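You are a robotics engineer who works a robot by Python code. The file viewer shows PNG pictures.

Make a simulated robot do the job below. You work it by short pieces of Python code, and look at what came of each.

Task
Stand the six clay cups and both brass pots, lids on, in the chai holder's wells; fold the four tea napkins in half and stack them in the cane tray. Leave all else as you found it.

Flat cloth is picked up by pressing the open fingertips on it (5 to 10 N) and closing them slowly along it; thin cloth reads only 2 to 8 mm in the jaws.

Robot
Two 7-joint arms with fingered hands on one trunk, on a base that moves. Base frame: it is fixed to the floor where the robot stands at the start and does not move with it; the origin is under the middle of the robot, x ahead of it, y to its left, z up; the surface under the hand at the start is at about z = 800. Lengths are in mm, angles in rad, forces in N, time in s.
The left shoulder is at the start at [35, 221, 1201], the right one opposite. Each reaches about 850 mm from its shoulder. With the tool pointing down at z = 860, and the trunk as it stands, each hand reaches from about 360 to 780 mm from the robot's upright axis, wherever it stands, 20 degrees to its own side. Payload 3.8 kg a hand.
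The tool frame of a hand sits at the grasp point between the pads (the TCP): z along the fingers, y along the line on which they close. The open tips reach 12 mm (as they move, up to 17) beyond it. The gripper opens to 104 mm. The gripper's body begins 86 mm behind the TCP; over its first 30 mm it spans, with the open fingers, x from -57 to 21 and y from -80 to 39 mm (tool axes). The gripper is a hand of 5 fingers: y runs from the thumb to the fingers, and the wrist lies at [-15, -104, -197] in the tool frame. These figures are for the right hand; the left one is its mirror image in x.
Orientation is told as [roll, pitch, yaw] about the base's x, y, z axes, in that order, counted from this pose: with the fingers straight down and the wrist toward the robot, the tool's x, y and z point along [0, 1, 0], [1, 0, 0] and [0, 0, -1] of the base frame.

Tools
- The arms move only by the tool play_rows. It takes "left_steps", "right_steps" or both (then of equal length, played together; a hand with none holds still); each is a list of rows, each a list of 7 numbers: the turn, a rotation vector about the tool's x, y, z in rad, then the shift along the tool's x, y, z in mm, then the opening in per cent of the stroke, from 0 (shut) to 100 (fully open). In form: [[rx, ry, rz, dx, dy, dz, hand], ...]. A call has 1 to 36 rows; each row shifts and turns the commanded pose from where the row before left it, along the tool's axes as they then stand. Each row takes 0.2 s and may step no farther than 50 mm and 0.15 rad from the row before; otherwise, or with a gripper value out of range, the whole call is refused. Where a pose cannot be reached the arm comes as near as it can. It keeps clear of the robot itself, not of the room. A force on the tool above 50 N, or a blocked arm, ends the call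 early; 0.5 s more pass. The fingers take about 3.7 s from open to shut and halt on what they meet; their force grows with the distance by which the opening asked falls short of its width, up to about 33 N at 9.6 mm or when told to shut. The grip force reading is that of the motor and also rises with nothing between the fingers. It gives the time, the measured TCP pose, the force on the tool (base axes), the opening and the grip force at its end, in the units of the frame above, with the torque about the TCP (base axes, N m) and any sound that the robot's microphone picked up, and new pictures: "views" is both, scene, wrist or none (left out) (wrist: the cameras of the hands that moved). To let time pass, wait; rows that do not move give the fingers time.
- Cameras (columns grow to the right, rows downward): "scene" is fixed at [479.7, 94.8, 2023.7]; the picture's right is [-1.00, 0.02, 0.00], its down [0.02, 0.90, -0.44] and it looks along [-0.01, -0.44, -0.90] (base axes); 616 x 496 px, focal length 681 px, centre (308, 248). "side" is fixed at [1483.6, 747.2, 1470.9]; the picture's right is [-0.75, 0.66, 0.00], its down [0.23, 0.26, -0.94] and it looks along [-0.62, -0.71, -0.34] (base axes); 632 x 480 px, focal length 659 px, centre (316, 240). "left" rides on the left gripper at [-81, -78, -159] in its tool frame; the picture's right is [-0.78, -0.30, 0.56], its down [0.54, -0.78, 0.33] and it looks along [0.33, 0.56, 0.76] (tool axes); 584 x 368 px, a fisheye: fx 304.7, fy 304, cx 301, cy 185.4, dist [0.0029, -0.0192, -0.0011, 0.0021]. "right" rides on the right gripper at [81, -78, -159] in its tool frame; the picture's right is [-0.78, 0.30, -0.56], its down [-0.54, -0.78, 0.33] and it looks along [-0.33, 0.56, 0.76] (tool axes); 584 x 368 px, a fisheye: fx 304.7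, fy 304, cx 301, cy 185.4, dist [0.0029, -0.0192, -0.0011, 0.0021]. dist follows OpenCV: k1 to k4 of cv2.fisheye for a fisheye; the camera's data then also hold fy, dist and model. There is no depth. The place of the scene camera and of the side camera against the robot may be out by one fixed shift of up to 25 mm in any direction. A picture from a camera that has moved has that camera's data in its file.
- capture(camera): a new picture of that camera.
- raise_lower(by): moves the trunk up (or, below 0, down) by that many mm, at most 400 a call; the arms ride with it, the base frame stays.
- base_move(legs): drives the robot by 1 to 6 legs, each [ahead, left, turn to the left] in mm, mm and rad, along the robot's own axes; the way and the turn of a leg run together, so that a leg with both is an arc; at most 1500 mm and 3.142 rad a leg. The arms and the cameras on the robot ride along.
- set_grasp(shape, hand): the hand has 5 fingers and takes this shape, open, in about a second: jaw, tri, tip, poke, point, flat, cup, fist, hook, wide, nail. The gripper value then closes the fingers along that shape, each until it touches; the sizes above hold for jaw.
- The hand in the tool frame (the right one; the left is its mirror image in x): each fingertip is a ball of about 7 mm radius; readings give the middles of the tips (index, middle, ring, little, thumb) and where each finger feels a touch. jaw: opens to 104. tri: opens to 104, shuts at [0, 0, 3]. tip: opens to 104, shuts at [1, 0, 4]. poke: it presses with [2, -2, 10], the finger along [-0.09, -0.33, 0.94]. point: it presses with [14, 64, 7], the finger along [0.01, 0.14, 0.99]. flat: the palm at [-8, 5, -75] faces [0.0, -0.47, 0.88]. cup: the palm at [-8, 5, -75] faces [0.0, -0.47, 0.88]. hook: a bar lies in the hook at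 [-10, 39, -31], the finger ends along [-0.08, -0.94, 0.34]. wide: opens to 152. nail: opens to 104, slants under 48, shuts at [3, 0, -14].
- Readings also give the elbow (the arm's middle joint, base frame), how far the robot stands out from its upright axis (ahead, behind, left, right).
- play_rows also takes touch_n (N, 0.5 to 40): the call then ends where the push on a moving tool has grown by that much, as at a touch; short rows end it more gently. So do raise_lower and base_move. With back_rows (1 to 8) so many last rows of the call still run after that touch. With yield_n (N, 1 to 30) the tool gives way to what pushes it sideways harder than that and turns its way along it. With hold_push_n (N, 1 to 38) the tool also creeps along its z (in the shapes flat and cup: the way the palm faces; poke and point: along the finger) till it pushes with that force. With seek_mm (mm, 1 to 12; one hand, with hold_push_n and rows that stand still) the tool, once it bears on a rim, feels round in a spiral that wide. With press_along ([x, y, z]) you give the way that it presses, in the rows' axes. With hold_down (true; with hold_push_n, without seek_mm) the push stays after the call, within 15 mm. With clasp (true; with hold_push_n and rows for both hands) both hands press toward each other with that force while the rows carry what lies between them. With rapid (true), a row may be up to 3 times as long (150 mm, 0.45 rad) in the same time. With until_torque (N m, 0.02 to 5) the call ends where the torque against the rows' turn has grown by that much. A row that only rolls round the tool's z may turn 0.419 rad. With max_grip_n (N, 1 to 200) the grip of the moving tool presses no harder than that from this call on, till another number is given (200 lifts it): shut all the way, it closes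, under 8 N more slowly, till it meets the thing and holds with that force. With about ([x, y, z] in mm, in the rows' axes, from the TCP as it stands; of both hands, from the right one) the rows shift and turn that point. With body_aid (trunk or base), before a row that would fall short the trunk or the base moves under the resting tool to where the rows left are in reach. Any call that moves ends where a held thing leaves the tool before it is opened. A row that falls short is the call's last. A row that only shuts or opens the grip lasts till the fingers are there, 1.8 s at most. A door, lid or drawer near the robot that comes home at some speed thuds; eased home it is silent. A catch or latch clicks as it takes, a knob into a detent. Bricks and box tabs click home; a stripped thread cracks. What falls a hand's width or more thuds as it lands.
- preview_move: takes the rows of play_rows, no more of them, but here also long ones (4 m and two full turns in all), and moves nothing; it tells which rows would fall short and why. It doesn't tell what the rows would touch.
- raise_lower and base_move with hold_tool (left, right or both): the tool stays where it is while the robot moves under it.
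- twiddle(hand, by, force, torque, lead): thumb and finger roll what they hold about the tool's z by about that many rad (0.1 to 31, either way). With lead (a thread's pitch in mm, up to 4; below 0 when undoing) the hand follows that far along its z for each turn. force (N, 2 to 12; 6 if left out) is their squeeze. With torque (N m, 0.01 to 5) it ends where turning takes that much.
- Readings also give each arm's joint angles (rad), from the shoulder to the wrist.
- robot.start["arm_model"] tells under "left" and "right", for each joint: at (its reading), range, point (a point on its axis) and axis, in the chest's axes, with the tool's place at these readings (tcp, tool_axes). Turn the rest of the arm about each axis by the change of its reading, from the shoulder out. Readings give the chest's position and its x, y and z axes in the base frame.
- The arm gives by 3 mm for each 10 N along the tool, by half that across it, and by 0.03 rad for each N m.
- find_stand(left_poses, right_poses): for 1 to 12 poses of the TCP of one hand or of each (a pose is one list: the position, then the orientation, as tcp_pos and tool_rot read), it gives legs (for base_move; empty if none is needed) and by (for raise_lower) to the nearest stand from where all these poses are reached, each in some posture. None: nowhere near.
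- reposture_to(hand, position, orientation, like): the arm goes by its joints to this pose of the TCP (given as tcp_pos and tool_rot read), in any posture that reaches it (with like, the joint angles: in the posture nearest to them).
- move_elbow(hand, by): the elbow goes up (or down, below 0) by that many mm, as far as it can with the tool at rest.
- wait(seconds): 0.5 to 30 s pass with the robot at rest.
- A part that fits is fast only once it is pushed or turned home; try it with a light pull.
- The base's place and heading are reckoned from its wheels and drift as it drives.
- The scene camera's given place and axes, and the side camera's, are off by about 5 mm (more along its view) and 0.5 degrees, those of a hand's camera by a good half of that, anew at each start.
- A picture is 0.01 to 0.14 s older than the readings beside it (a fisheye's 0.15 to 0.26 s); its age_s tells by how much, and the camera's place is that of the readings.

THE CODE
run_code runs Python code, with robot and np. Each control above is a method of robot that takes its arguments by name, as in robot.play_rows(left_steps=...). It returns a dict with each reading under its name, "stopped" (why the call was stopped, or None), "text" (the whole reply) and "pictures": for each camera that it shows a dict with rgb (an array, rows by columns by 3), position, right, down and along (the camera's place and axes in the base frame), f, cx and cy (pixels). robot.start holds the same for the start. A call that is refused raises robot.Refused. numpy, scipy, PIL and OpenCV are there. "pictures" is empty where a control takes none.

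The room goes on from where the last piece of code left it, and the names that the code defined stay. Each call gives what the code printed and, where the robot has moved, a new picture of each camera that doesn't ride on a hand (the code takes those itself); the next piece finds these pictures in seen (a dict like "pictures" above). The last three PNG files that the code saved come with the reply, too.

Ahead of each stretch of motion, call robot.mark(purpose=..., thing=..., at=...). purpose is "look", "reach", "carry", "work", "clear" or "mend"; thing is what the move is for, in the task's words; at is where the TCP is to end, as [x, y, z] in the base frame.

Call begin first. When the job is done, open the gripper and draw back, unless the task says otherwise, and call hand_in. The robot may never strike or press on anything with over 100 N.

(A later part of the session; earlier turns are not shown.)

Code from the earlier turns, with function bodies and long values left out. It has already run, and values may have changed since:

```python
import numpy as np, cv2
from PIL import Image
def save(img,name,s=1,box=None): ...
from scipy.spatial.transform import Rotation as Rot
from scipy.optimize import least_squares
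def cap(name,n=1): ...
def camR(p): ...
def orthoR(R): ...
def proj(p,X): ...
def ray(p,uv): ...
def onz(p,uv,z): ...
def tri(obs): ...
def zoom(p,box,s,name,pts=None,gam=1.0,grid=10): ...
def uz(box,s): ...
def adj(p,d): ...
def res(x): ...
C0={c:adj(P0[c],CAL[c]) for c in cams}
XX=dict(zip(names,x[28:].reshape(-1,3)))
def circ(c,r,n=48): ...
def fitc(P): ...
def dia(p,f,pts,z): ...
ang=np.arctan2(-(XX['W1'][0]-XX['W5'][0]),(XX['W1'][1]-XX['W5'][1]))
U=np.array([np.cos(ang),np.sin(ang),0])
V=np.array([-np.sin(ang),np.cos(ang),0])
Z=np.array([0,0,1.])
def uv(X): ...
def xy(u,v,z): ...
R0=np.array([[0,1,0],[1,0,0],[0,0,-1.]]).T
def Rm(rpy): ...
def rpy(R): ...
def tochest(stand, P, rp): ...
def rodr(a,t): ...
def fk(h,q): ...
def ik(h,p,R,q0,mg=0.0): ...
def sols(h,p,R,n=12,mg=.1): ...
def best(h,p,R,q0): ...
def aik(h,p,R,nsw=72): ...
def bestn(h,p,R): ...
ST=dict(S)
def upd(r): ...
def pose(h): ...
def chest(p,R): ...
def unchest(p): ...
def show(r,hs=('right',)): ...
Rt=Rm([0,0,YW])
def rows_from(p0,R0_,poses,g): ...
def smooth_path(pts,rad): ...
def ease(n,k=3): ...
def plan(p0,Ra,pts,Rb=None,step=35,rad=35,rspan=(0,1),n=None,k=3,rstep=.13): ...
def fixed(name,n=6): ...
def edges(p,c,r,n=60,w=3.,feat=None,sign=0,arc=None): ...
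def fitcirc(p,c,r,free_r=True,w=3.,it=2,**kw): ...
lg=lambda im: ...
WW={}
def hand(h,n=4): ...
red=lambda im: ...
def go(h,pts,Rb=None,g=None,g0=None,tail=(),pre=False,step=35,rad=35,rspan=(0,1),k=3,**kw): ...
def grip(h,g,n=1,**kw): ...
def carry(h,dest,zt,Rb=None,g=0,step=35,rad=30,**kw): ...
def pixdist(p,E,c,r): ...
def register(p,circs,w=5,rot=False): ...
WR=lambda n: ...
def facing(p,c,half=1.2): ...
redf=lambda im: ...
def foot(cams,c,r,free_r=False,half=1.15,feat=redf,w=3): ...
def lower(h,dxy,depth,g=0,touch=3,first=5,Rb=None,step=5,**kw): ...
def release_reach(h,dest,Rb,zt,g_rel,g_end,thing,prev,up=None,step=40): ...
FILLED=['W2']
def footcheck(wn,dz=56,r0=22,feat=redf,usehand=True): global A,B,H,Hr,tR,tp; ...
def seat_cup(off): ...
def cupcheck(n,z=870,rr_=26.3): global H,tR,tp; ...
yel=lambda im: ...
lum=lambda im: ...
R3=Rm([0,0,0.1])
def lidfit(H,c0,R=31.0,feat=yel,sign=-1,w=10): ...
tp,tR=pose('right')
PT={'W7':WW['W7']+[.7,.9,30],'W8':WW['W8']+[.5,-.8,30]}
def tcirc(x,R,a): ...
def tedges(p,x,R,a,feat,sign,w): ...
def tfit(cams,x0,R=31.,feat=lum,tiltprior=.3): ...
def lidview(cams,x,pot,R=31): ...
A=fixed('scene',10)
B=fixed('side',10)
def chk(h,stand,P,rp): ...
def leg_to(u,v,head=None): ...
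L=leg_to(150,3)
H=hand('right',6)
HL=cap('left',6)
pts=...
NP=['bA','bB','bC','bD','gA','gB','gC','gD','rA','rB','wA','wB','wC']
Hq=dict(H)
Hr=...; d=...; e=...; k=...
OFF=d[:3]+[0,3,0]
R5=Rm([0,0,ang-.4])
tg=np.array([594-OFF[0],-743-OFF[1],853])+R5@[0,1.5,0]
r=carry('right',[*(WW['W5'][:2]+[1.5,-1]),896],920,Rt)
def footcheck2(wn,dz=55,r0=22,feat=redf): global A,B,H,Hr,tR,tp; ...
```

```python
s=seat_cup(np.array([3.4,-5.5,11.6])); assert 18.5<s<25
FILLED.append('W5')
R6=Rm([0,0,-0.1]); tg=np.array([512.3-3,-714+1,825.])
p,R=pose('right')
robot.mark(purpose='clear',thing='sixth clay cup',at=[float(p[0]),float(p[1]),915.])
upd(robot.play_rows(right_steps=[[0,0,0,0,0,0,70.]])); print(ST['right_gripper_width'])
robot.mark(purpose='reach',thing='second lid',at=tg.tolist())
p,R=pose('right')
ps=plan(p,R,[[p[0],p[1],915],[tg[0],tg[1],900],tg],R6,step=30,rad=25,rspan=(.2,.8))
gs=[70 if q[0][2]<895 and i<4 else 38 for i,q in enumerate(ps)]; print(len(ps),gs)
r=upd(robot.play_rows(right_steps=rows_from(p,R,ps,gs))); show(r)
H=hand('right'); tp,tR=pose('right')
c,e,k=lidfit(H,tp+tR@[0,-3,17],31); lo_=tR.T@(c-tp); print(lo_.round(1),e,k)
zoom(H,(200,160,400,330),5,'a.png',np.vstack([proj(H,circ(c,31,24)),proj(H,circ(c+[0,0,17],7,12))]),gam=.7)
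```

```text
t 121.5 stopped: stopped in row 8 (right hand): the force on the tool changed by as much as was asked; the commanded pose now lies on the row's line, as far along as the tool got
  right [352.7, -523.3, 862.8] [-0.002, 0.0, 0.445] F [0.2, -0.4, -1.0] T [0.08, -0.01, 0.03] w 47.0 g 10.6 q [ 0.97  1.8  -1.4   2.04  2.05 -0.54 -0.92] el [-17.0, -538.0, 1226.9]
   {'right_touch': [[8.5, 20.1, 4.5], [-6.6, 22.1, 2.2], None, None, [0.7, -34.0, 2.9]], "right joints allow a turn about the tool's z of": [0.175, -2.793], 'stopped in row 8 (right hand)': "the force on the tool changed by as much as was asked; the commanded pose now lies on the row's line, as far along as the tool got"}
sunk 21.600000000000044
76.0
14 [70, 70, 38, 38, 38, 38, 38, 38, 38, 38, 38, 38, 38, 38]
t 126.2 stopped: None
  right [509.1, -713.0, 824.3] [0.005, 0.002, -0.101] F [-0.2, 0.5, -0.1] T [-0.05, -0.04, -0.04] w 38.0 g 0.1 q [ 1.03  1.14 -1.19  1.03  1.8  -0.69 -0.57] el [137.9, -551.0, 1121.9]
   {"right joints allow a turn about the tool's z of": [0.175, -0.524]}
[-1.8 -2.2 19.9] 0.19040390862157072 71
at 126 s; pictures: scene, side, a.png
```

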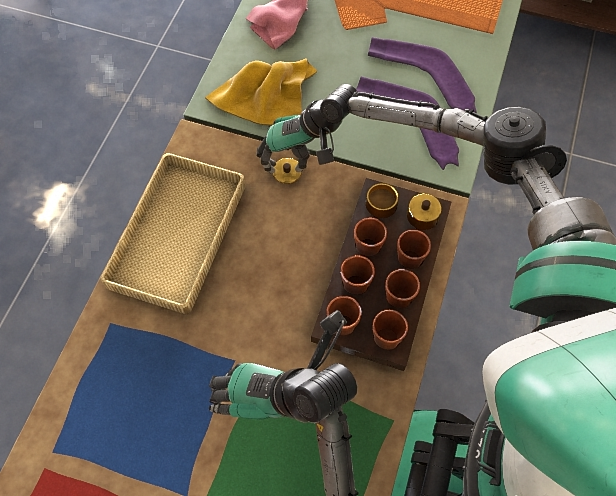

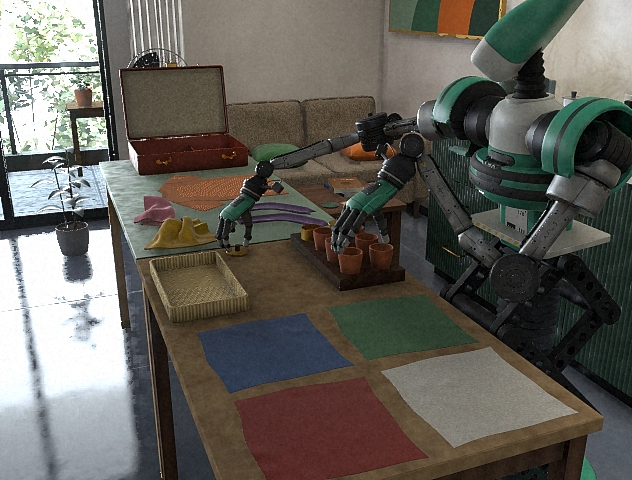

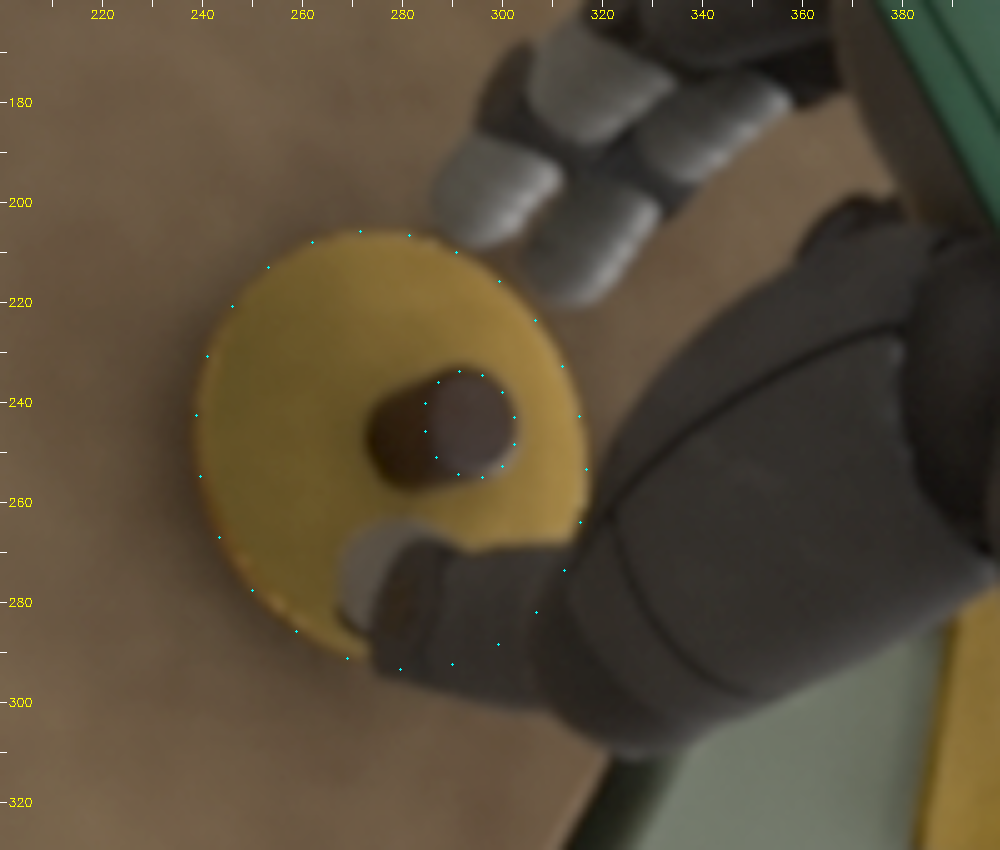

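```python
r=upd(robot.play_rows(right_steps=[[0,0,0,-1.7,-2.4,5.4,33.],[0,0,0,0,0,0,0.]],max_grip_n=9)); show(r)
assert 4<ST['right_gripper_width']<16
robot.mark(purpose='carry',thing='second lid',at=[*WW['W7'][:2],875])
d=np.array([PT['W7'][0]-6,PT['W7'][1]+1.5,888.])
r=carry('right',d,900,R3,step=25,rad=20)
A=fixed('scene',10); B=fixed('side',10); H=hand('right',8); tp,tR=pose('right')
c,e,k=lidfit(H,tp+tR@[0,2,12.5],31); print('in tool',(tR.T@(c-tp)).round(1),e,k)
for ft in (lum,yel):
    x,e=tfit([A,B],[*(PT['W7']+[0,0,14]),0,0],R=31.7,feat=ft,tiltprior=.1); print((x[:3]-PT['W7']).round(1),x[3:].round(3),round(e,2))
Hr,d,e,k=register(H,[(PT['W7'],30,-1),(PT['W8']+[0,0,2.5],31.5,-1),(WW['W5']+[0,0,50],26.4,1),(WW['W6']+[0,0,50],26.4,1)],w=6); print('reg',d[:3],e,k)
lidview([Hr,A,B],x,PT['W7'],31.7)
```

```text
t 128.5 stopped: None
  right [506.4, -714.2, 820.4] [0.002, 0.002, -0.101] F [-0.6, 0.1, 2.5] T [-0.04, -0.04, -0.01] w 5.8 g 9.0 q [ 1.02  1.14 -1.18  1.03  1.81 -0.69 -0.58] el [136.8, -550.8, 1119.8]
   {'right_touch': [[4.3, 4.2, 2.8], [-5.9, 5.0, 5.4], None, None, [1.2, -8.6, 5.4]], "right joints allow a turn about the tool's z of": [0.175, -0.524]}
t 131.8 stopped: None
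  right [317.0, -615.0, 887.1] [0.002, -0.003, 0.101] F [-0.3, 0.1, -0.8] T [0.01, -0.08, -0.01] w 5.5 g 9.3 q [ 1.    1.93 -1.43  1.93  2.18 -0.5  -0.85] el [-43.9, -520.1, 1249.0]
   {'right_touch': [[5.0, 3.6, 4.4], [-5.2, 6.7, 4.7], None, None, [-0.2, -7.7, 3.3]], "right joints allow a turn about the tool's z of": [0.175, -2.793]}
in tool [-1.3  1.9 12.5] 0.27794152803655536 54
[ 1.1 -2.  12.3] [0.048 0.033] 0.23
[ 1.1 -2.3 11.4] [0.053 0.017] 0.22
reg [ 3.977 -0.106  3.667] 0.45711237569104507 166
at 132 s; pictures: scene, side, t.png, a.png
```

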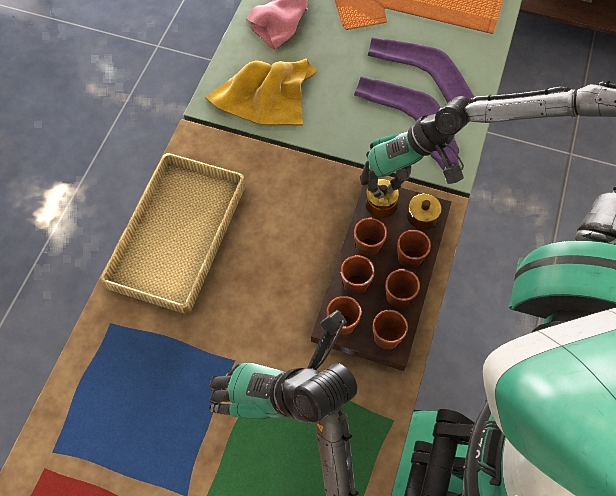

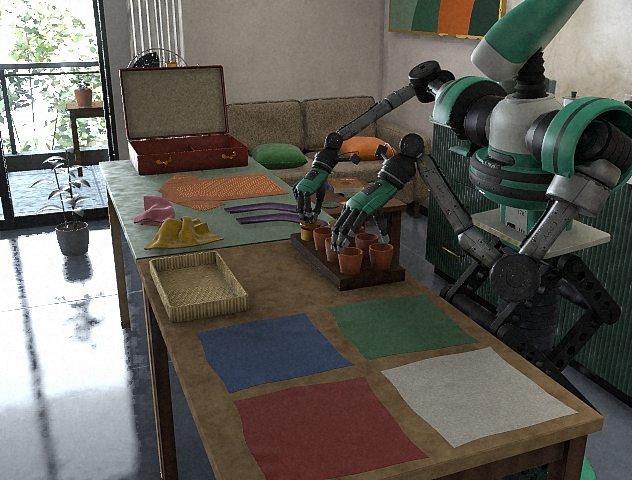

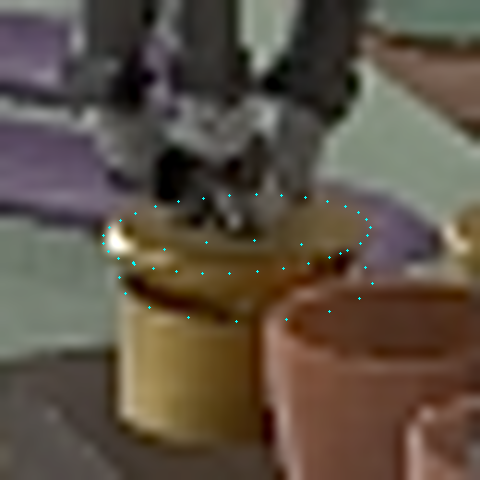

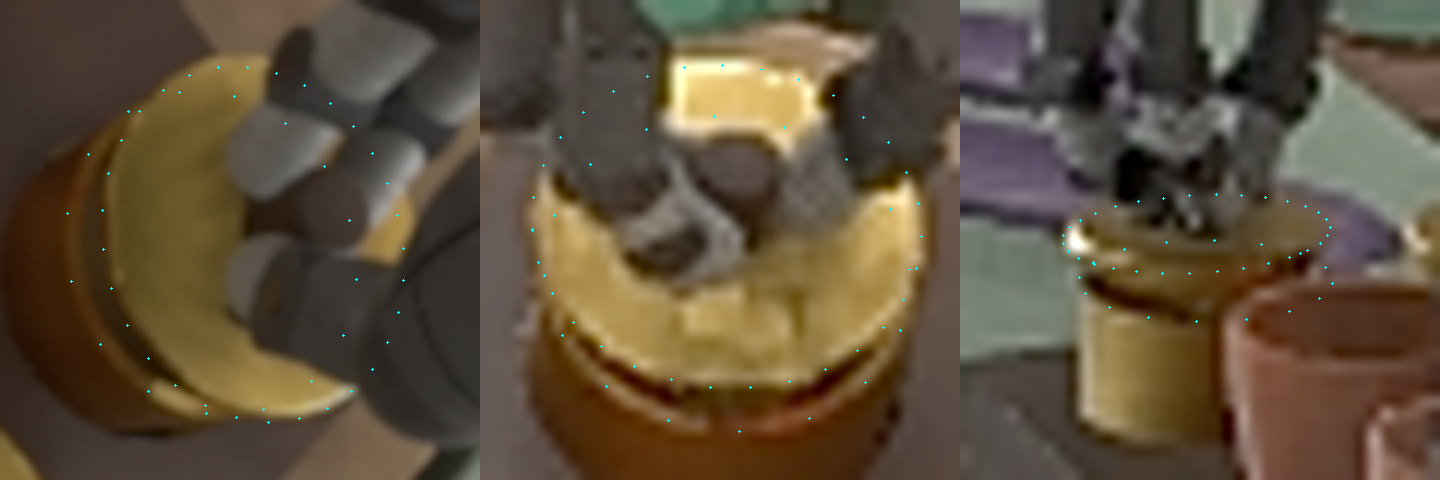

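```python
z0=pose('right')[0][2]
r=lower('right',[-1.6,2.1],17,first=1,step=2.5,touch=3)
dz=z0-pose('right')[0][2]; print('went down',dz)
if dz>9:
    robot.mark(purpose='work',thing='second lid',at=pose('right')[0].tolist())
    r=upd(robot.play_rows(right_steps=[[0,0,0,0,0,0,0.]]*5,hold_push_n=12)); show(r)
A=fixed('scene',10); B=fixed('side',10); H=hand('right',8)
Hr,d,e,k=register(H,[(PT['W8']+[0,0,2.5],31.5,-1),(WW['W5']+[0,0,50],26.4,1),(WW['W6']+[0,0,50],26.4,1)],w=6); print('reg',d[:3],e,k)
lidview([Hr,A,B],np.r_[PT['W7']+[0,0,2.5],0,0],PT['W7'],31.7)
```

```text
t 133.8 stopped: stopped in row 8 (right hand): the force on the tool changed by as much as was asked; the commanded pose now lies on the row's line, as far along as the tool got
  right [315.3, -613.4, 875.7] [0.0, -0.002, 0.101] F [0.0, -0.3, 1.0] T [-0.01, -0.01, 0.01] w 6.0 g 9.1 q [ 0.99  1.92 -1.46  1.92  2.18 -0.48 -0.87] el [-42.1, -521.9, 1246.0]
   {'right_touch': [[5.4, 4.1, 3.5], [-6.0, 6.9, 5.2], None, None, [-0.2, -7.5, 4.5]], "right joints allow a turn about the tool's z of": [0.175, -2.793], 'stopped in row 8 (right hand)': "the force on the tool changed by as much as was asked; the commanded pose now lies on the row's line, as far along as the tool got"}
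went down 11.399999999999977
t 135.0 stopped: None
  right [315.8, -613.4, 875.5] [-0.002, -0.003, 0.099] F [-1.3, -0.5, 11.0] T [0.02, 0.11, 0.01] w 5.0 g 9.1 q [ 0.99  1.91 -1.46  1.92  2.18 -0.47 -0.87] el [-41.0, -523.0, 1246.0]
   {'left_mean force': [-0.24, 0.14, -0.16], 'right_mean force': [-1.03, -0.62, 8.78], 'right_touch': [[4.6, 3.8, 3.4], [-6.3, 7.3, 5.5], None, None, [0.9, -10.1, 7.3]], "right joints allow a turn about the tool's z of": [0.175, -2.793]}
reg [3.439 0.024 1.933] 0.3816392215155471 128
at 135 s; pictures: scene, side, t.png, a.png
```

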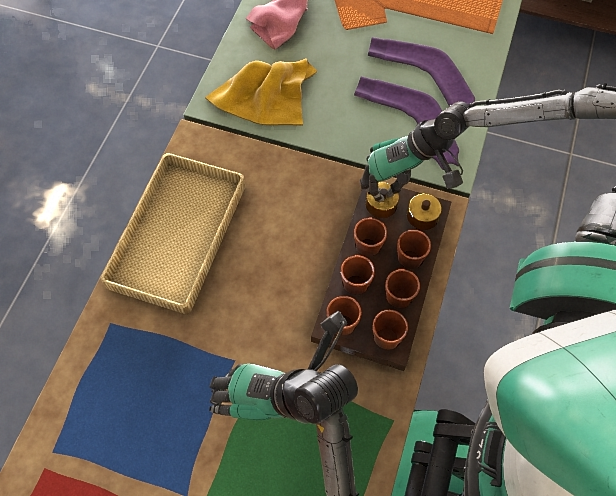

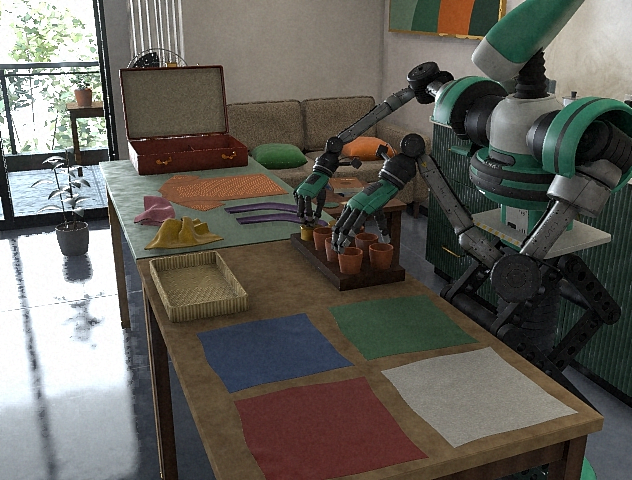

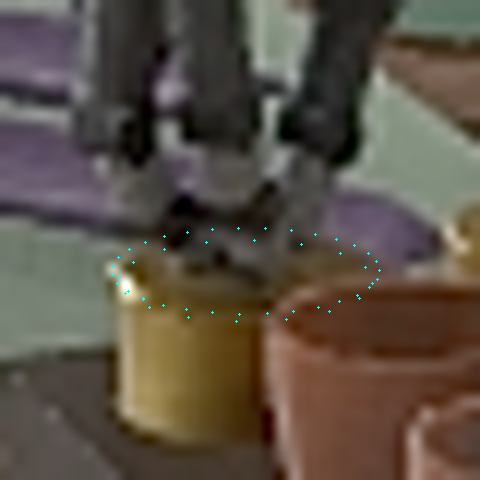

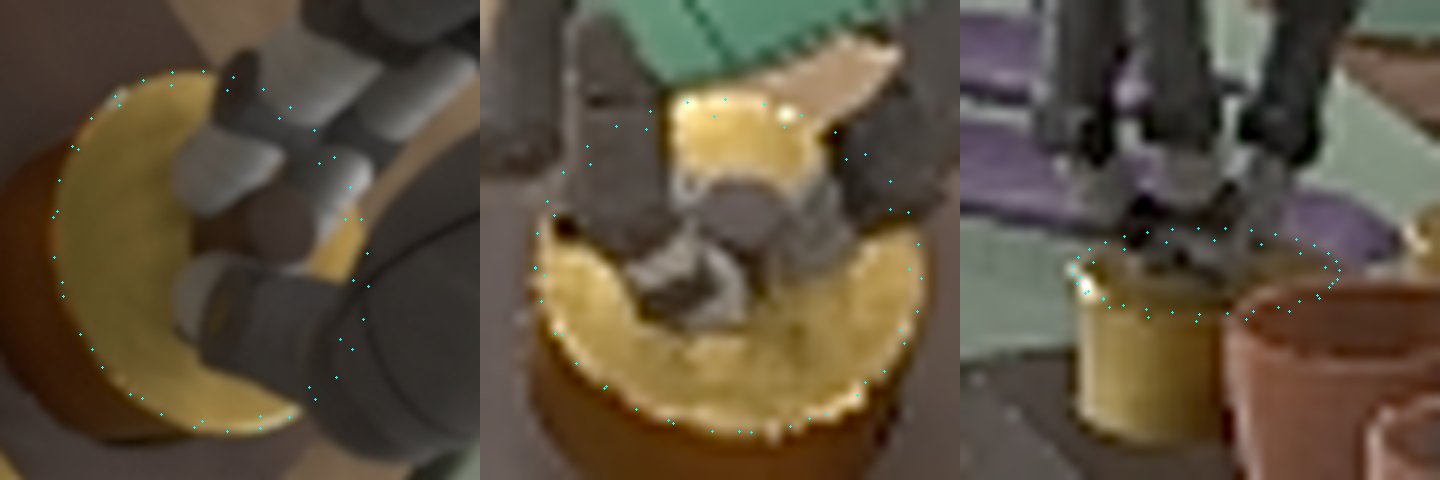

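```python
def top(p,u0,u1,v0,v1,z=800,s=2.0):
    "top view in table coords: up = +u, right = -v"
    us=np.arange(u1,u0,-1/s); vs=np.arange(v1,v0,-1/s); VV,UU=np.meshgrid(vs,us)
    X=UU[...,None]*U+VV[...,None]*V+z*Z
    q=proj(p,X.reshape(-1,3)).reshape(*UU.shape,2).astype(np.float32)
    return cv2.remap(p['rgb'],q[...,0],q[...,1],cv2.INTER_CUBIC)
def topgrid(img,u0,u1,v0,v1,s,gam=.7,st=50,pts=None):
    img=np.ascontiguousarray((255*(img/255.)**gam).astype(np.uint8))
    for u_ in range(int(np.ceil(u0/st))*st,u1,st):
        y=int((u1-u_)*s); cv2.putText(img,str(u_),(2,y+4),0,.4,(255,255,0),1)
        for v_ in range(int(np.ceil(v0/st))*st,v1,st): cv2.drawMarker(img,(int((v1-v_)*s),y),(255,255,255),cv2.MARKER_CROSS,5,1)
    for v_ in range(int(np.ceil(v0/st))*st,v1,st): cv2.putText(img,str(v_),(int((v1-v_)*s)-14,12),0,.4,(255,255,0),1)
    if pts is not None:
        for q in pts: cv2.circle(img,(int(round((v1-q[1])*s)),int(round((u1-q[0])*s))),2,(0,255,255),-1)
    return img
bx=(340,1000,-130,490)
t1=top(C0['side'],*bx,z=799,s=1.2); t2=top(C0['left'],*bx,z=799,s=1.2)
Image.fromarray(np.hstack([topgrid(t1,*bx,1.2),topgrid(t2,*bx,1.2)])).save('a.png')
bx2=(760,1000,-480,-110)
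Image.fromarray(np.vstack([topgrid(top(A,*bx2,z=z,s=2.5),*bx2,2.5,st=20) for z in (836,804)])).save('b.png')
```

```text
at 135 s; pictures: a.png, b.png
```

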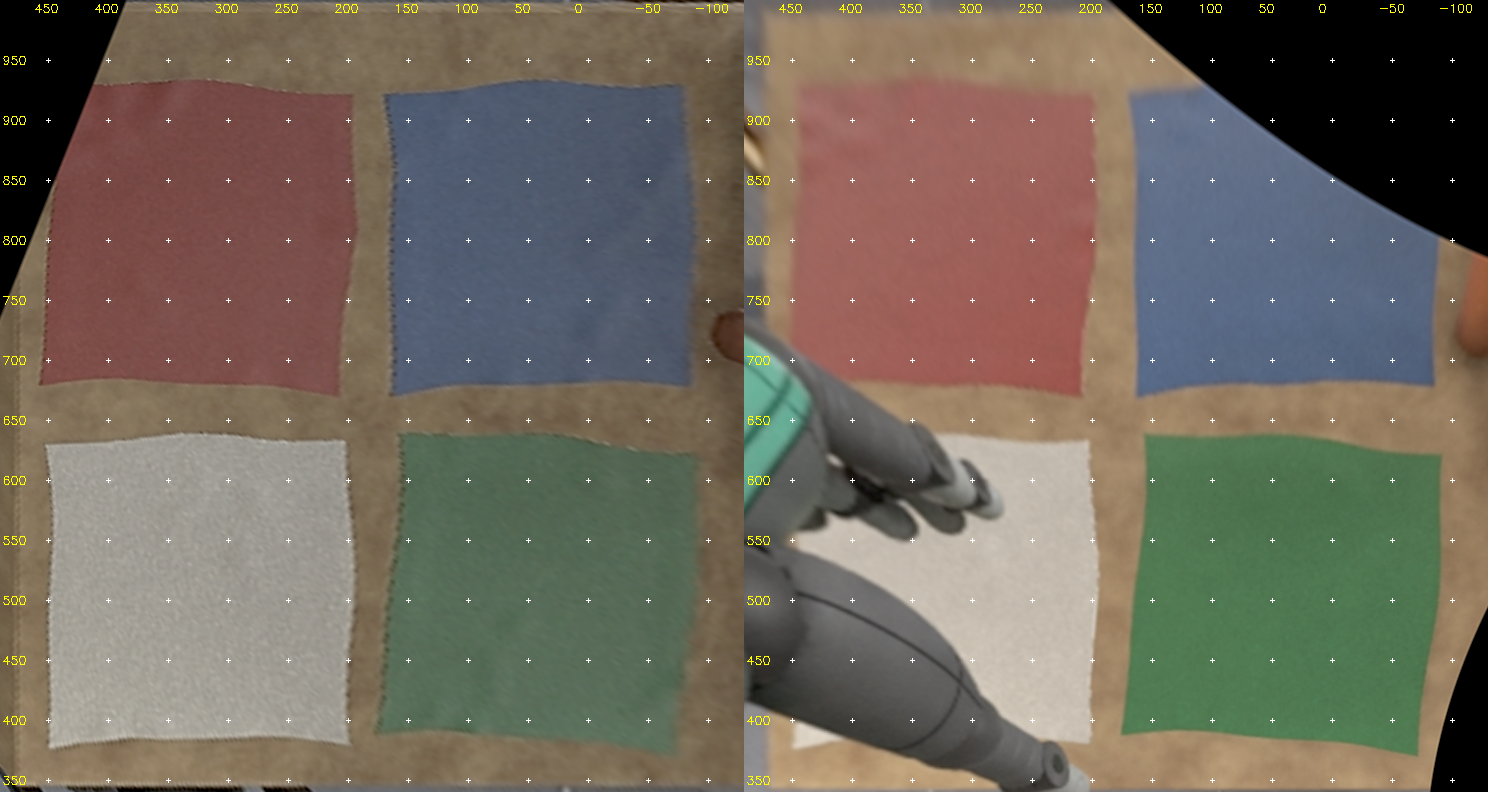

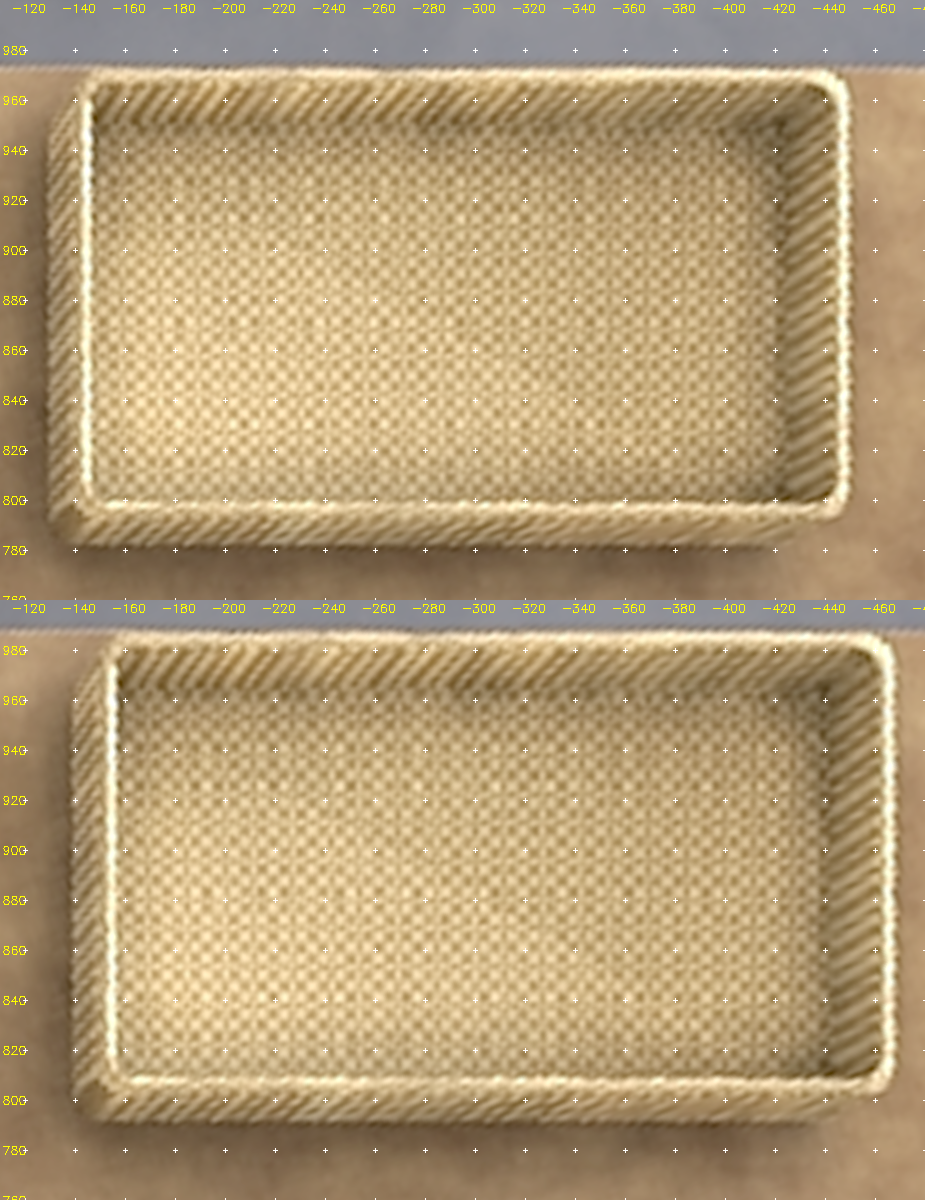

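```python
def RT(yaw=0.,pitch=0.,roll=0.): return Rot.from_euler('z',ang+yaw).as_matrix()@Rot.from_euler('xy',[roll,-pitch]).as_matrix()@R0
def both(ptsL,ptsR,RL=None,RR=None,gL=0,gR=0,step=35,rad=35,rspan=(0,1),k=3,pre=False,n=None,**kw):
    pl,Rl=pose('left'); pr,Rr=pose('right')
    if n is None: n=max(len(plan(pl,Rl,ptsL,RL,step=step,rad=rad,rspan=rspan,k=k)),len(plan(pr,Rr,ptsR,RR,step=step,rad=rad,rspan=rspan,k=k)))
    a=plan(pl,Rl,ptsL,RL,rad=rad,rspan=rspan,k=k,n=n); b=plan(pr,Rr,ptsR,RR,rad=rad,rspan=rspan,k=k,n=n)
    G=lambda g:[g]*n if np.isscalar(g) else list(np.interp(np.linspace(0,1,n),np.linspace(0,1,len(g)),g))
    args=dict(left_steps=rows_from(pl,Rl,a,G(gL)),right_steps=rows_from(pr,Rr,b,G(gR)))
    if pre: return n,robot.preview_move(**args)['text']
    r=upd(robot.play_rows(**args,**kw)); show(r,('left','right')); return r
NAP={'blue':((798.5,142),(803.5,-67)),'green':((514,142),(497,-67)),'white':((505.5,425),(507.5,215)),'red':((805,427),(796,217))}
p,R=pose('right')
robot.mark(purpose='clear',thing='second lid',at=[float(p[0]),float(p[1]),905.])
ps=[(p+[0,0,3],R),(p+[0,0,4],R),(p+[0,0,8],R),(p+[0,0,20],R),(p+[0,0,35],R)]
r=upd(robot.play_rows(right_steps=rows_from(p,R,ps,[30,35,40,50,55]))); show(r)
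TOE=.08
hl=xy(*NAP['blue'][0],850); hr=xy(*NAP['blue'][1],850)
robot.mark(purpose='reach',thing='blue tea napkin',at=xy(*NAP['blue'][1],810).tolist())
r=upd(robot.set_grasp(shape='tri',hand='left'))
p,R=pose('right')
PL=[xy(700,130,930),hl]; PR=[xy(560,-450,935),xy(760,-130,920),hr]
print(both(PL,PR,RT(-TOE),RT(TOE),55,55,pre=True,step=40,rad=60))
```

```text
t 137.4 stopped: None
  right [315.4, -612.8, 905.0] [0.0, -0.001, 0.101] F [-0.2, -0.1, -0.1] T [0.02, -0.05, 0.0] w 56.0 g 0.1 q [ 1.    1.97 -1.4   1.96  2.17 -0.54 -0.82] el [-51.0, -514.0, 1256.0]
   {"right joints allow a turn about the tool's z of": [0.175, -2.793]}
(16, 'every row is in reach\nleft fingertips at the last pose, as now bent (base frame): [[850.0, -164.0, 847.0], [858.0, -149.0, 846.0], [804.0, -107.0, 902.0], [807.0, -97.0, 905.0], [746.0, -109.0, 848.0]]\nright fingertips at the last pose, as now bent (base frame): [[772.0, -333.0, 846.0], [768.0, -350.0, 846.0], [722.0, -355.0, 906.0], [719.0, -365.0, 912.0], [700.0, -323.0, 847.0]]')
at 138 s; pictures: scene, side
```

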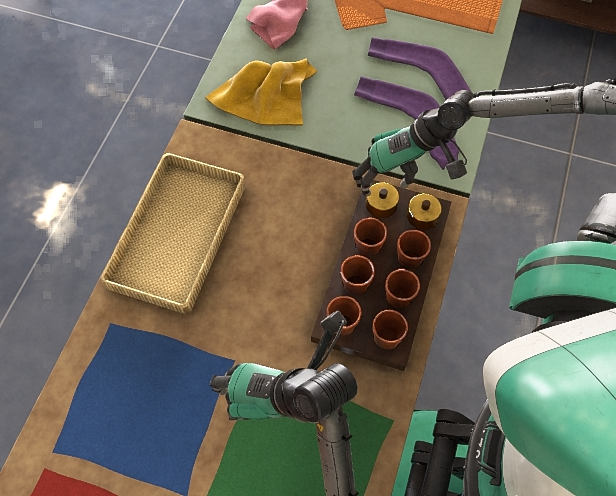

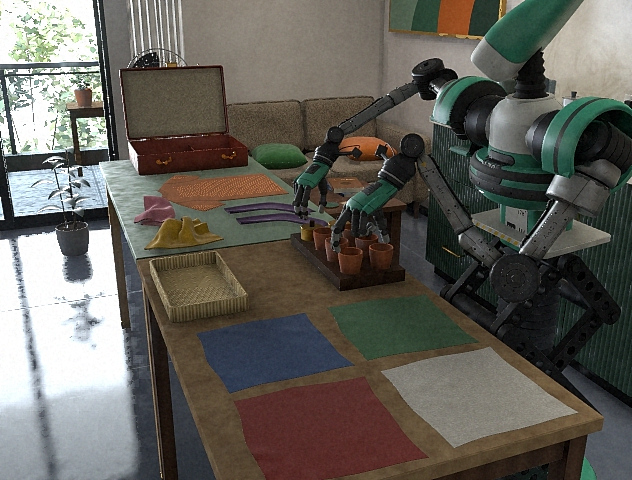

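```python
r=both(PL,PR,RT(-TOE),RT(TOE),55,55,step=40,rad=60)
def tipsw(h):
    p,R=pose(h); return p+np.array(ST[h+'_fingertips'])@R.T
HL=hand('left',4); HR=hand('right',4)
zoom(HL,(0,0,584,368),2,'a.png',proj(HL,np.vstack([[XX[n] for n in NP],tipsw('left')[[0,1,4]]])),gam=.7)
zoom(HR,(0,0,584,368),2,'b.png',proj(HR,np.vstack([[XX[n] for n in NP],tipsw('right')[[0,1,4]]])),gam=.7)
```

```text
t 142.1 stopped: None
  left [800.1, -133.3, 850.2] [0.003, -0.002, -0.415] F [-0.8, 0.1, -0.2] T [-0.02, -0.12, 0.02] w 57.2 g 0.2 q [ 0.82  0.25 -0.56  1.24  0.33 -1.18  0.36] el [461.9, 135.0, 1003.1]
  right [735.5, -331.7, 850.2] [0.004, 0.002, -0.26] F [-0.3, 0.2, -0.1] T [-0.03, -0.06, -0.02] w 56.0 g 0.0 q [ 1.14  0.34 -1.17  1.15  0.61 -1.05  0.76] el [316.9, -420.0, 1068.9]
   {"left joints allow a turn about the tool's z of": [1.047, -1.396], "right joints allow a turn about the tool's z of": [1.047, -1.047]}
at 142 s; pictures: scene, side, a.png, b.png
```

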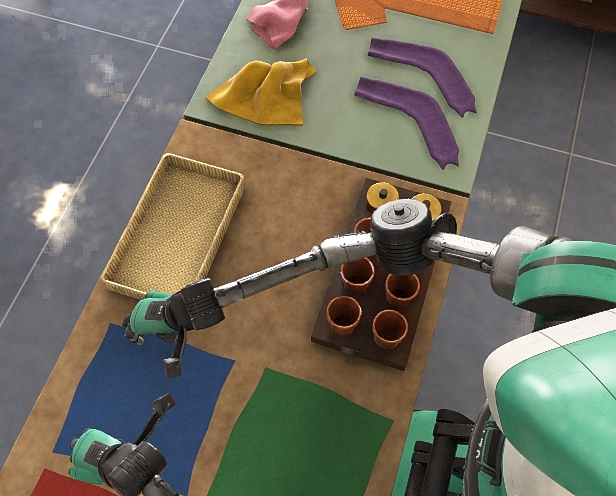

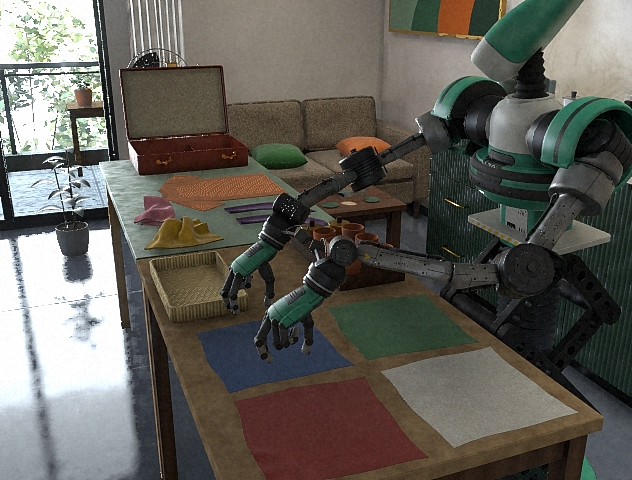

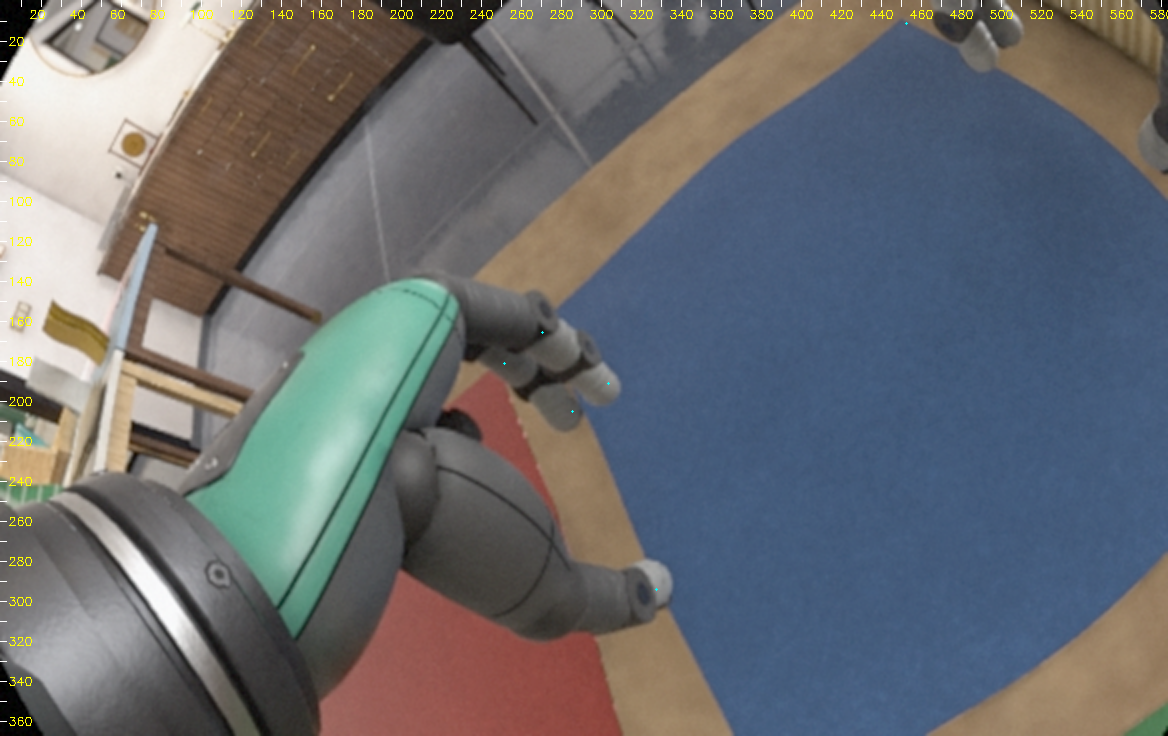

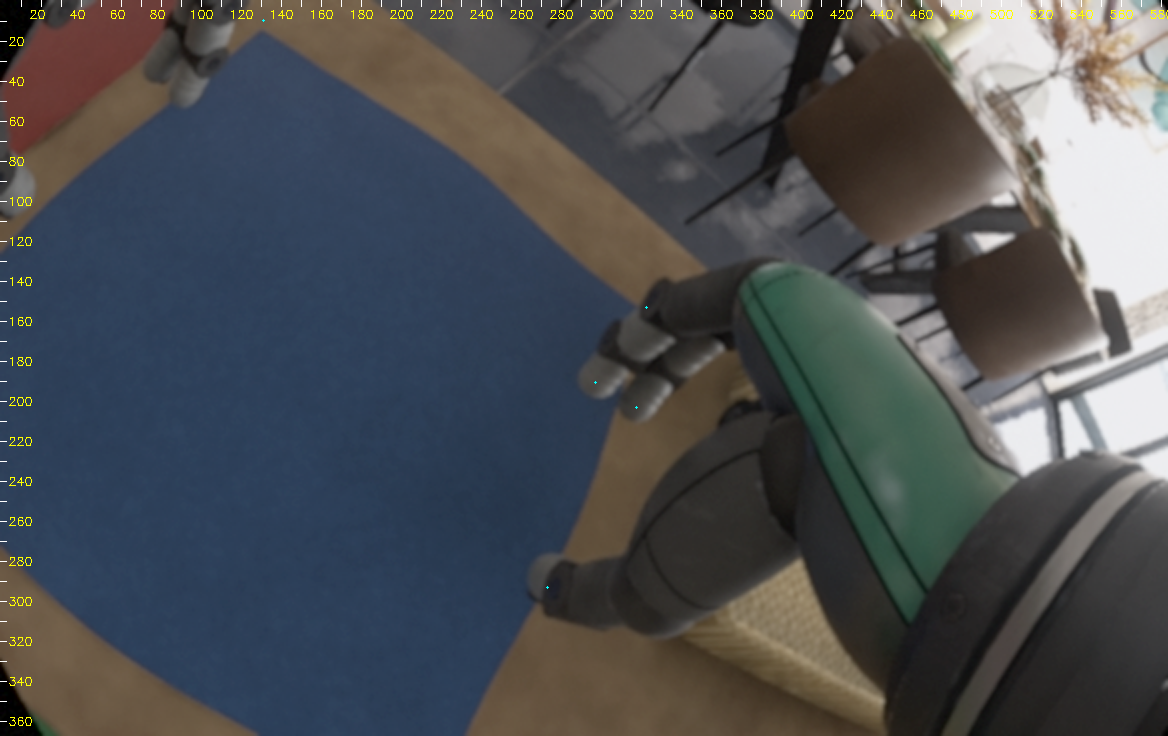

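```python
from scipy.spatial import cKDTree
def cmask(rgb,col):
    im=cv2.GaussianBlur(rgb.astype(np.float32),(0,0),.7); r_,g_,b_=im[...,0],im[...,1],im[...,2]; s=im.sum(2)+10
    if col=='blue': return (b_-r_)/s>0.01
    if col=='green': return (g_-r_)/s>0.045
    if col=='red': return (r_-g_)/s>0.16
    if col=='white': return ((r_-b_)/s<0.105)&(s>330)
def outline(p,col,cen,z=800.5,half=165):
    s=2.; bx=(cen[0]-half,cen[0]+half,cen[1]-half,cen[1]+half); im=top(p,*bx,z=z,s=s)
    m=cmask(im,col).astype(np.uint8); m=cv2.morphologyEx(m,cv2.MORPH_OPEN,np.ones((5,5)))
    c=max(cv2.findContours(m,cv2.RETR_EXTERNAL,cv2.CHAIN_APPROX_NONE)[0],key=cv2.contourArea)[:,0].astype(float)
    return np.c_[bx[1]-c[:,1]/s,bx[3]-c[:,0]/s]
CEN={'blue':(801,38),'green':(505,38),'white':(506,320),'red':(800,322)}
REF={'blue':outline(C0['scene'],'blue',CEN['blue'],799),'green':outline(C0['left'],'green',CEN['green'],799),'red':outline(C0['left'],'red',CEN['red'],799)}
def reg_out(p,col,ref=None):
    ref=REF[col] if ref is None else ref; T_=cKDTree(ref)
    o=outline(p,col,CEN[col],799); o=o[::3]; o=o[T_.query(o)[0]<12]
    px=proj(p,o[:,:1]*U+o[:,1:]*V+799*Z); k=(px[:,0]>4)&(px[:,0]<579)&(px[:,1]>4)&(px[:,1]<363); px=px[k]
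    def f(x):
        q=dict(p); q['position']=p['position']+x[0]*U+x[1]*V+x[2]*Z
        return np.r_[T_.query(uv(onz(q,px,799))[:,:2])[0],(x[2]-2)/4]
    s=least_squares(f,[0,0,2.],loss='cauchy',f_scale=.8,diff_step=None,jac='3-point',x_scale=1)
    return s.x,float(np.median(s.fun)),len(px)
for h,p_ in (('left',HL),('right',HR)): print(h,reg_out(p_,'blue'))
bx=(650,960,-120,200)
Image.fromarray(np.hstack([topgrid(top(p_,*bx,z=799,s=2),*bx,2,pts=np.vstack([REF['blue'][::25],uv(tipsw(h)[[0,1,4]])[:,:2]])) for h,p_ in (('left',HL),('right',HR))])).save('a.png')
```

```text
left (array([-0.3  , -0.912, -3.65 ]), 0.43221505434158536, 459)
right (array([3.613, 4.233, 1.67 ]), 0.5103334116221275, 476)
at 142 s; pictures: a.png
```

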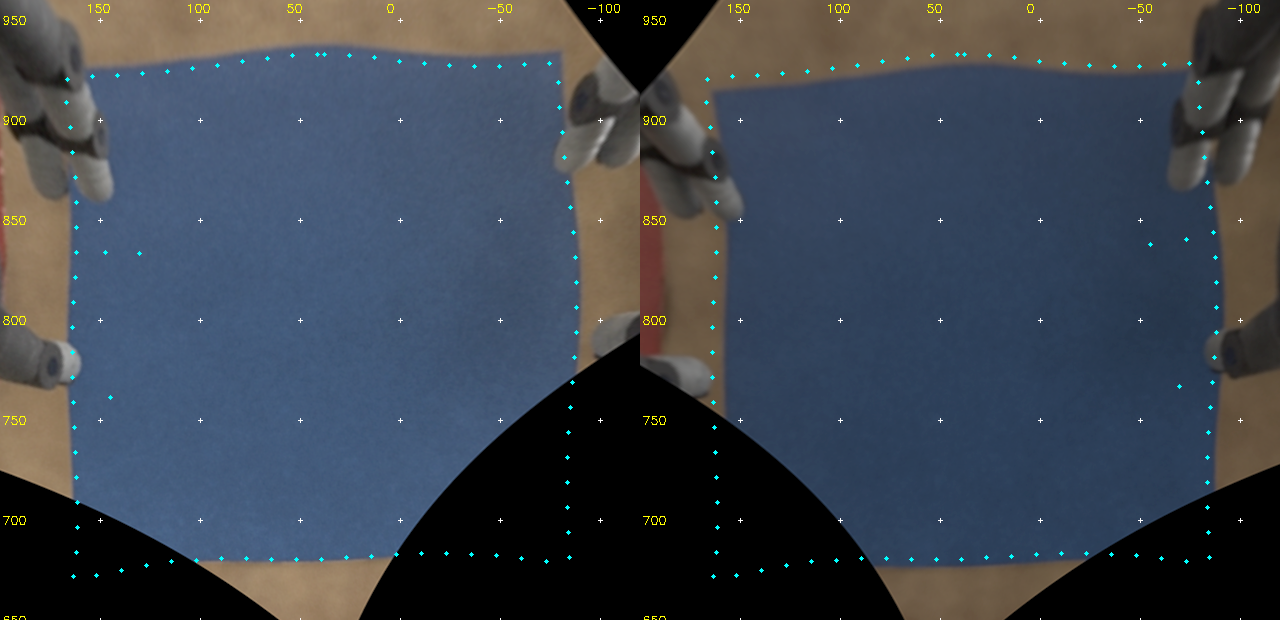

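```python
OL=np.array([-.3,-.9,-3.7]); OR=np.array([3.6,4.2,1.7])
tl=xy(*(np.array([*NAP['blue'][0],814.5])-OL)); tr=xy(*(np.array([*NAP['blue'][1],814.5])-OR))
robot.mark(purpose='reach',thing='blue tea napkin',at=tr.tolist())
r=both([tl],[tr],RT(-TOE),RT(TOE),55,55,step=14,k=2)
robot.mark(purpose='work',thing='blue tea napkin',at=(tr-[0,0,3]).tolist())
z6=[0,0,0,0,0,0]
r=upd(robot.play_rows(left_steps=[z6+[55.]]*4,right_steps=[z6+[55.]]*4,hold_push_n=7,max_grip_n=200)); show(r,('left','right'))
print(r['left_fingertips'],r['right_fingertips'])
```

```text
t 143.5 stopped: None
  left [801.2, -132.3, 817.3] [-0.004, -0.004, -0.426] F [0.1, 0.0, 0.1] T [0.01, 0.02, 0.01] w 57.2 g 0.0 q [ 0.79  0.24 -0.56  1.17  0.33 -1.08  0.34] el [457.1, 133.0, 997.1]
  right [730.2, -334.7, 812.3] [-0.005, 0.0, -0.26] F [-0.1, -0.1, 0.1] T [0.02, -0.01, 0.02] w 56.0 g 0.0 q [ 1.09  0.32 -1.18  1.1   0.57 -0.98  0.78] el [311.9, -413.9, 1055.1]
   {"left joints allow a turn about the tool's z of": [1.047, -1.222], "right joints allow a turn about the tool's z of": [1.047, -1.047]}
t 144.8 stopped: None
  left [800.6, -132.4, 814.8] [-0.004, -0.005, -0.424] F [0.1, 0.9, 7.3] T [0.05, 0.1, 0.02] w 57.5 g 0.0 q [ 0.79  0.24 -0.56  1.16  0.32 -1.07  0.34] el [456.0, 132.1, 997.1]
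  right [730.6, -334.8, 811.2] [-0.005, -0.002, -0.26] F [-0.3, -1.6, 8.8] T [0.0, 0.1, -0.04] w 58.0 g 0.0 q [ 1.09  0.32 -1.18  1.08  0.57 -0.97  0.77] el [313.9, -412.0, 1055.0]
   {'left_mean force': [0.17, 0.09, 4.28], 'right_mean force': [-0.06, -0.54, 5.04], "left joints allow a turn about the tool's z of": [1.047, -1.222], "right joints allow a turn about the tool's z of": [1.047, -1.047]}
[[-8.6, 35.6, 3.8], [8.7, 34.9, 4.2], [24.6, -6.8, -54.3], [36.1, -8.9, -61.4], [0.7, -37.2, 3.8]] [[9.5, 34.9, 3.8], [-9.0, 35.7, 3.7], [-24.6, -6.6, -55.7], [-36.0, -7.9, -62.5], [0.4, -37.3, 3.1]]
at 145 s; pictures: scene, side
```

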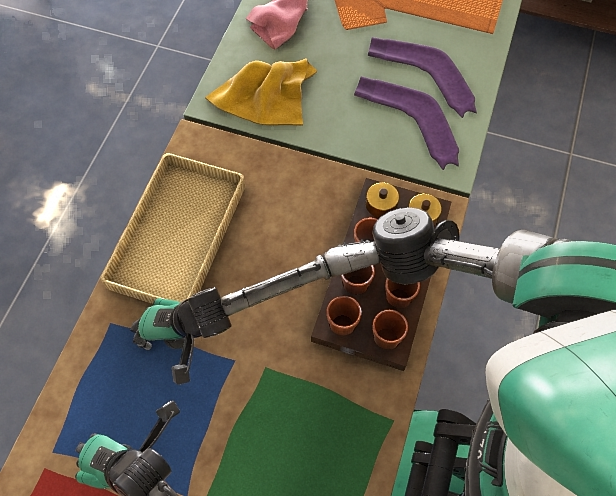

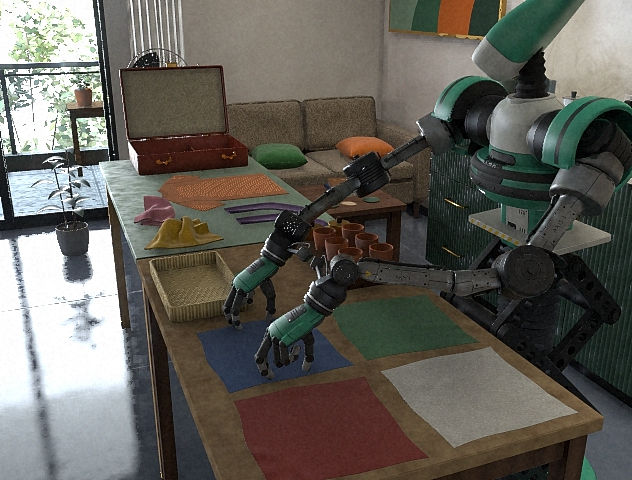

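```python
def pinch(g0=55,push=7):
    gs=list(np.arange(g0-5,14,-5.))+[0.,0.]
    rows=[z6+[float(g)] for g in gs]
    r=upd(robot.play_rows(left_steps=rows,right_steps=rows,hold_push_n=push,max_grip_n=200)); show(r,('left','right'))
    print(r['left_fingertips'],r['right_fingertips']); return r
def views(boxA=None,boxB=None,sA=4,sB=4):
    global HL,HR,A,B
    HL=hand('left',3); HR=hand('right',3); A=fixed('scene',4); B=fixed('side',4)
    im=np.hstack([HL['rgb'],HR['rgb']]); im=(255*(im/255.)**.7).astype(np.uint8); save(im,'a.png',1.3)
    if boxB is not None: zoom(B,boxB,sB,'b.png',gam=.7)
    if boxA is not None: zoom(A,boxA,sA,'c.png',gam=.8)
r=pinch()
views((30,290,250,496),(180,270,380,410),4,6)
```

```text
t 146.1 stopped: stopped in row 2 (left hand): the held thing left the tool; the commanded pose is now the measured one
  left [803.0, -134.5, 815.2] [-0.007, -0.01, -0.426] F [0.0, -0.3, 2.4] T [0.04, -0.01, 0.01] w 47.8 g 0.1 q [ 0.79  0.24 -0.56  1.16  0.32 -1.07  0.34] el [456.0, 132.1, 997.1]
  right [732.4, -335.3, 810.0] [-0.003, -0.007, -0.258] F [0.2, 0.1, 0.7] T [0.0, -0.06, -0.01] w 19.8 g 8.5 q [ 1.08  0.32 -1.18  1.09  0.56 -0.97  0.78] el [313.0, -411.9, 1054.0]
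   {'left_mean force': [-0.21, -0.19, 5.46], 'right_mean force': [0.13, -0.06, 4.8], "left joints allow a turn about the tool's z of": [1.047, -1.222], "right joints allow a turn about the tool's z of": [1.047, -1.047], 'stopped in row 2 (left hand)': 'the held thing left the tool; the commanded pose is now the measured one'}
[[-9.0, 35.3, 3.8], [9.2, 29.7, 4.1], [24.6, -6.8, -54.3], [36.1, -7.6, -62.3], [0.3, -31.2, 2.5]] [[7.4, 12.5, 3.1], [-9.8, 13.2, 2.2], [-24.7, -6.4, -62.8], [-35.8, -6.8, -69.5], [1.2, -8.5, -0.5]]
at 146 s; pictures: scene, side, a.png, b.png, c.png
```

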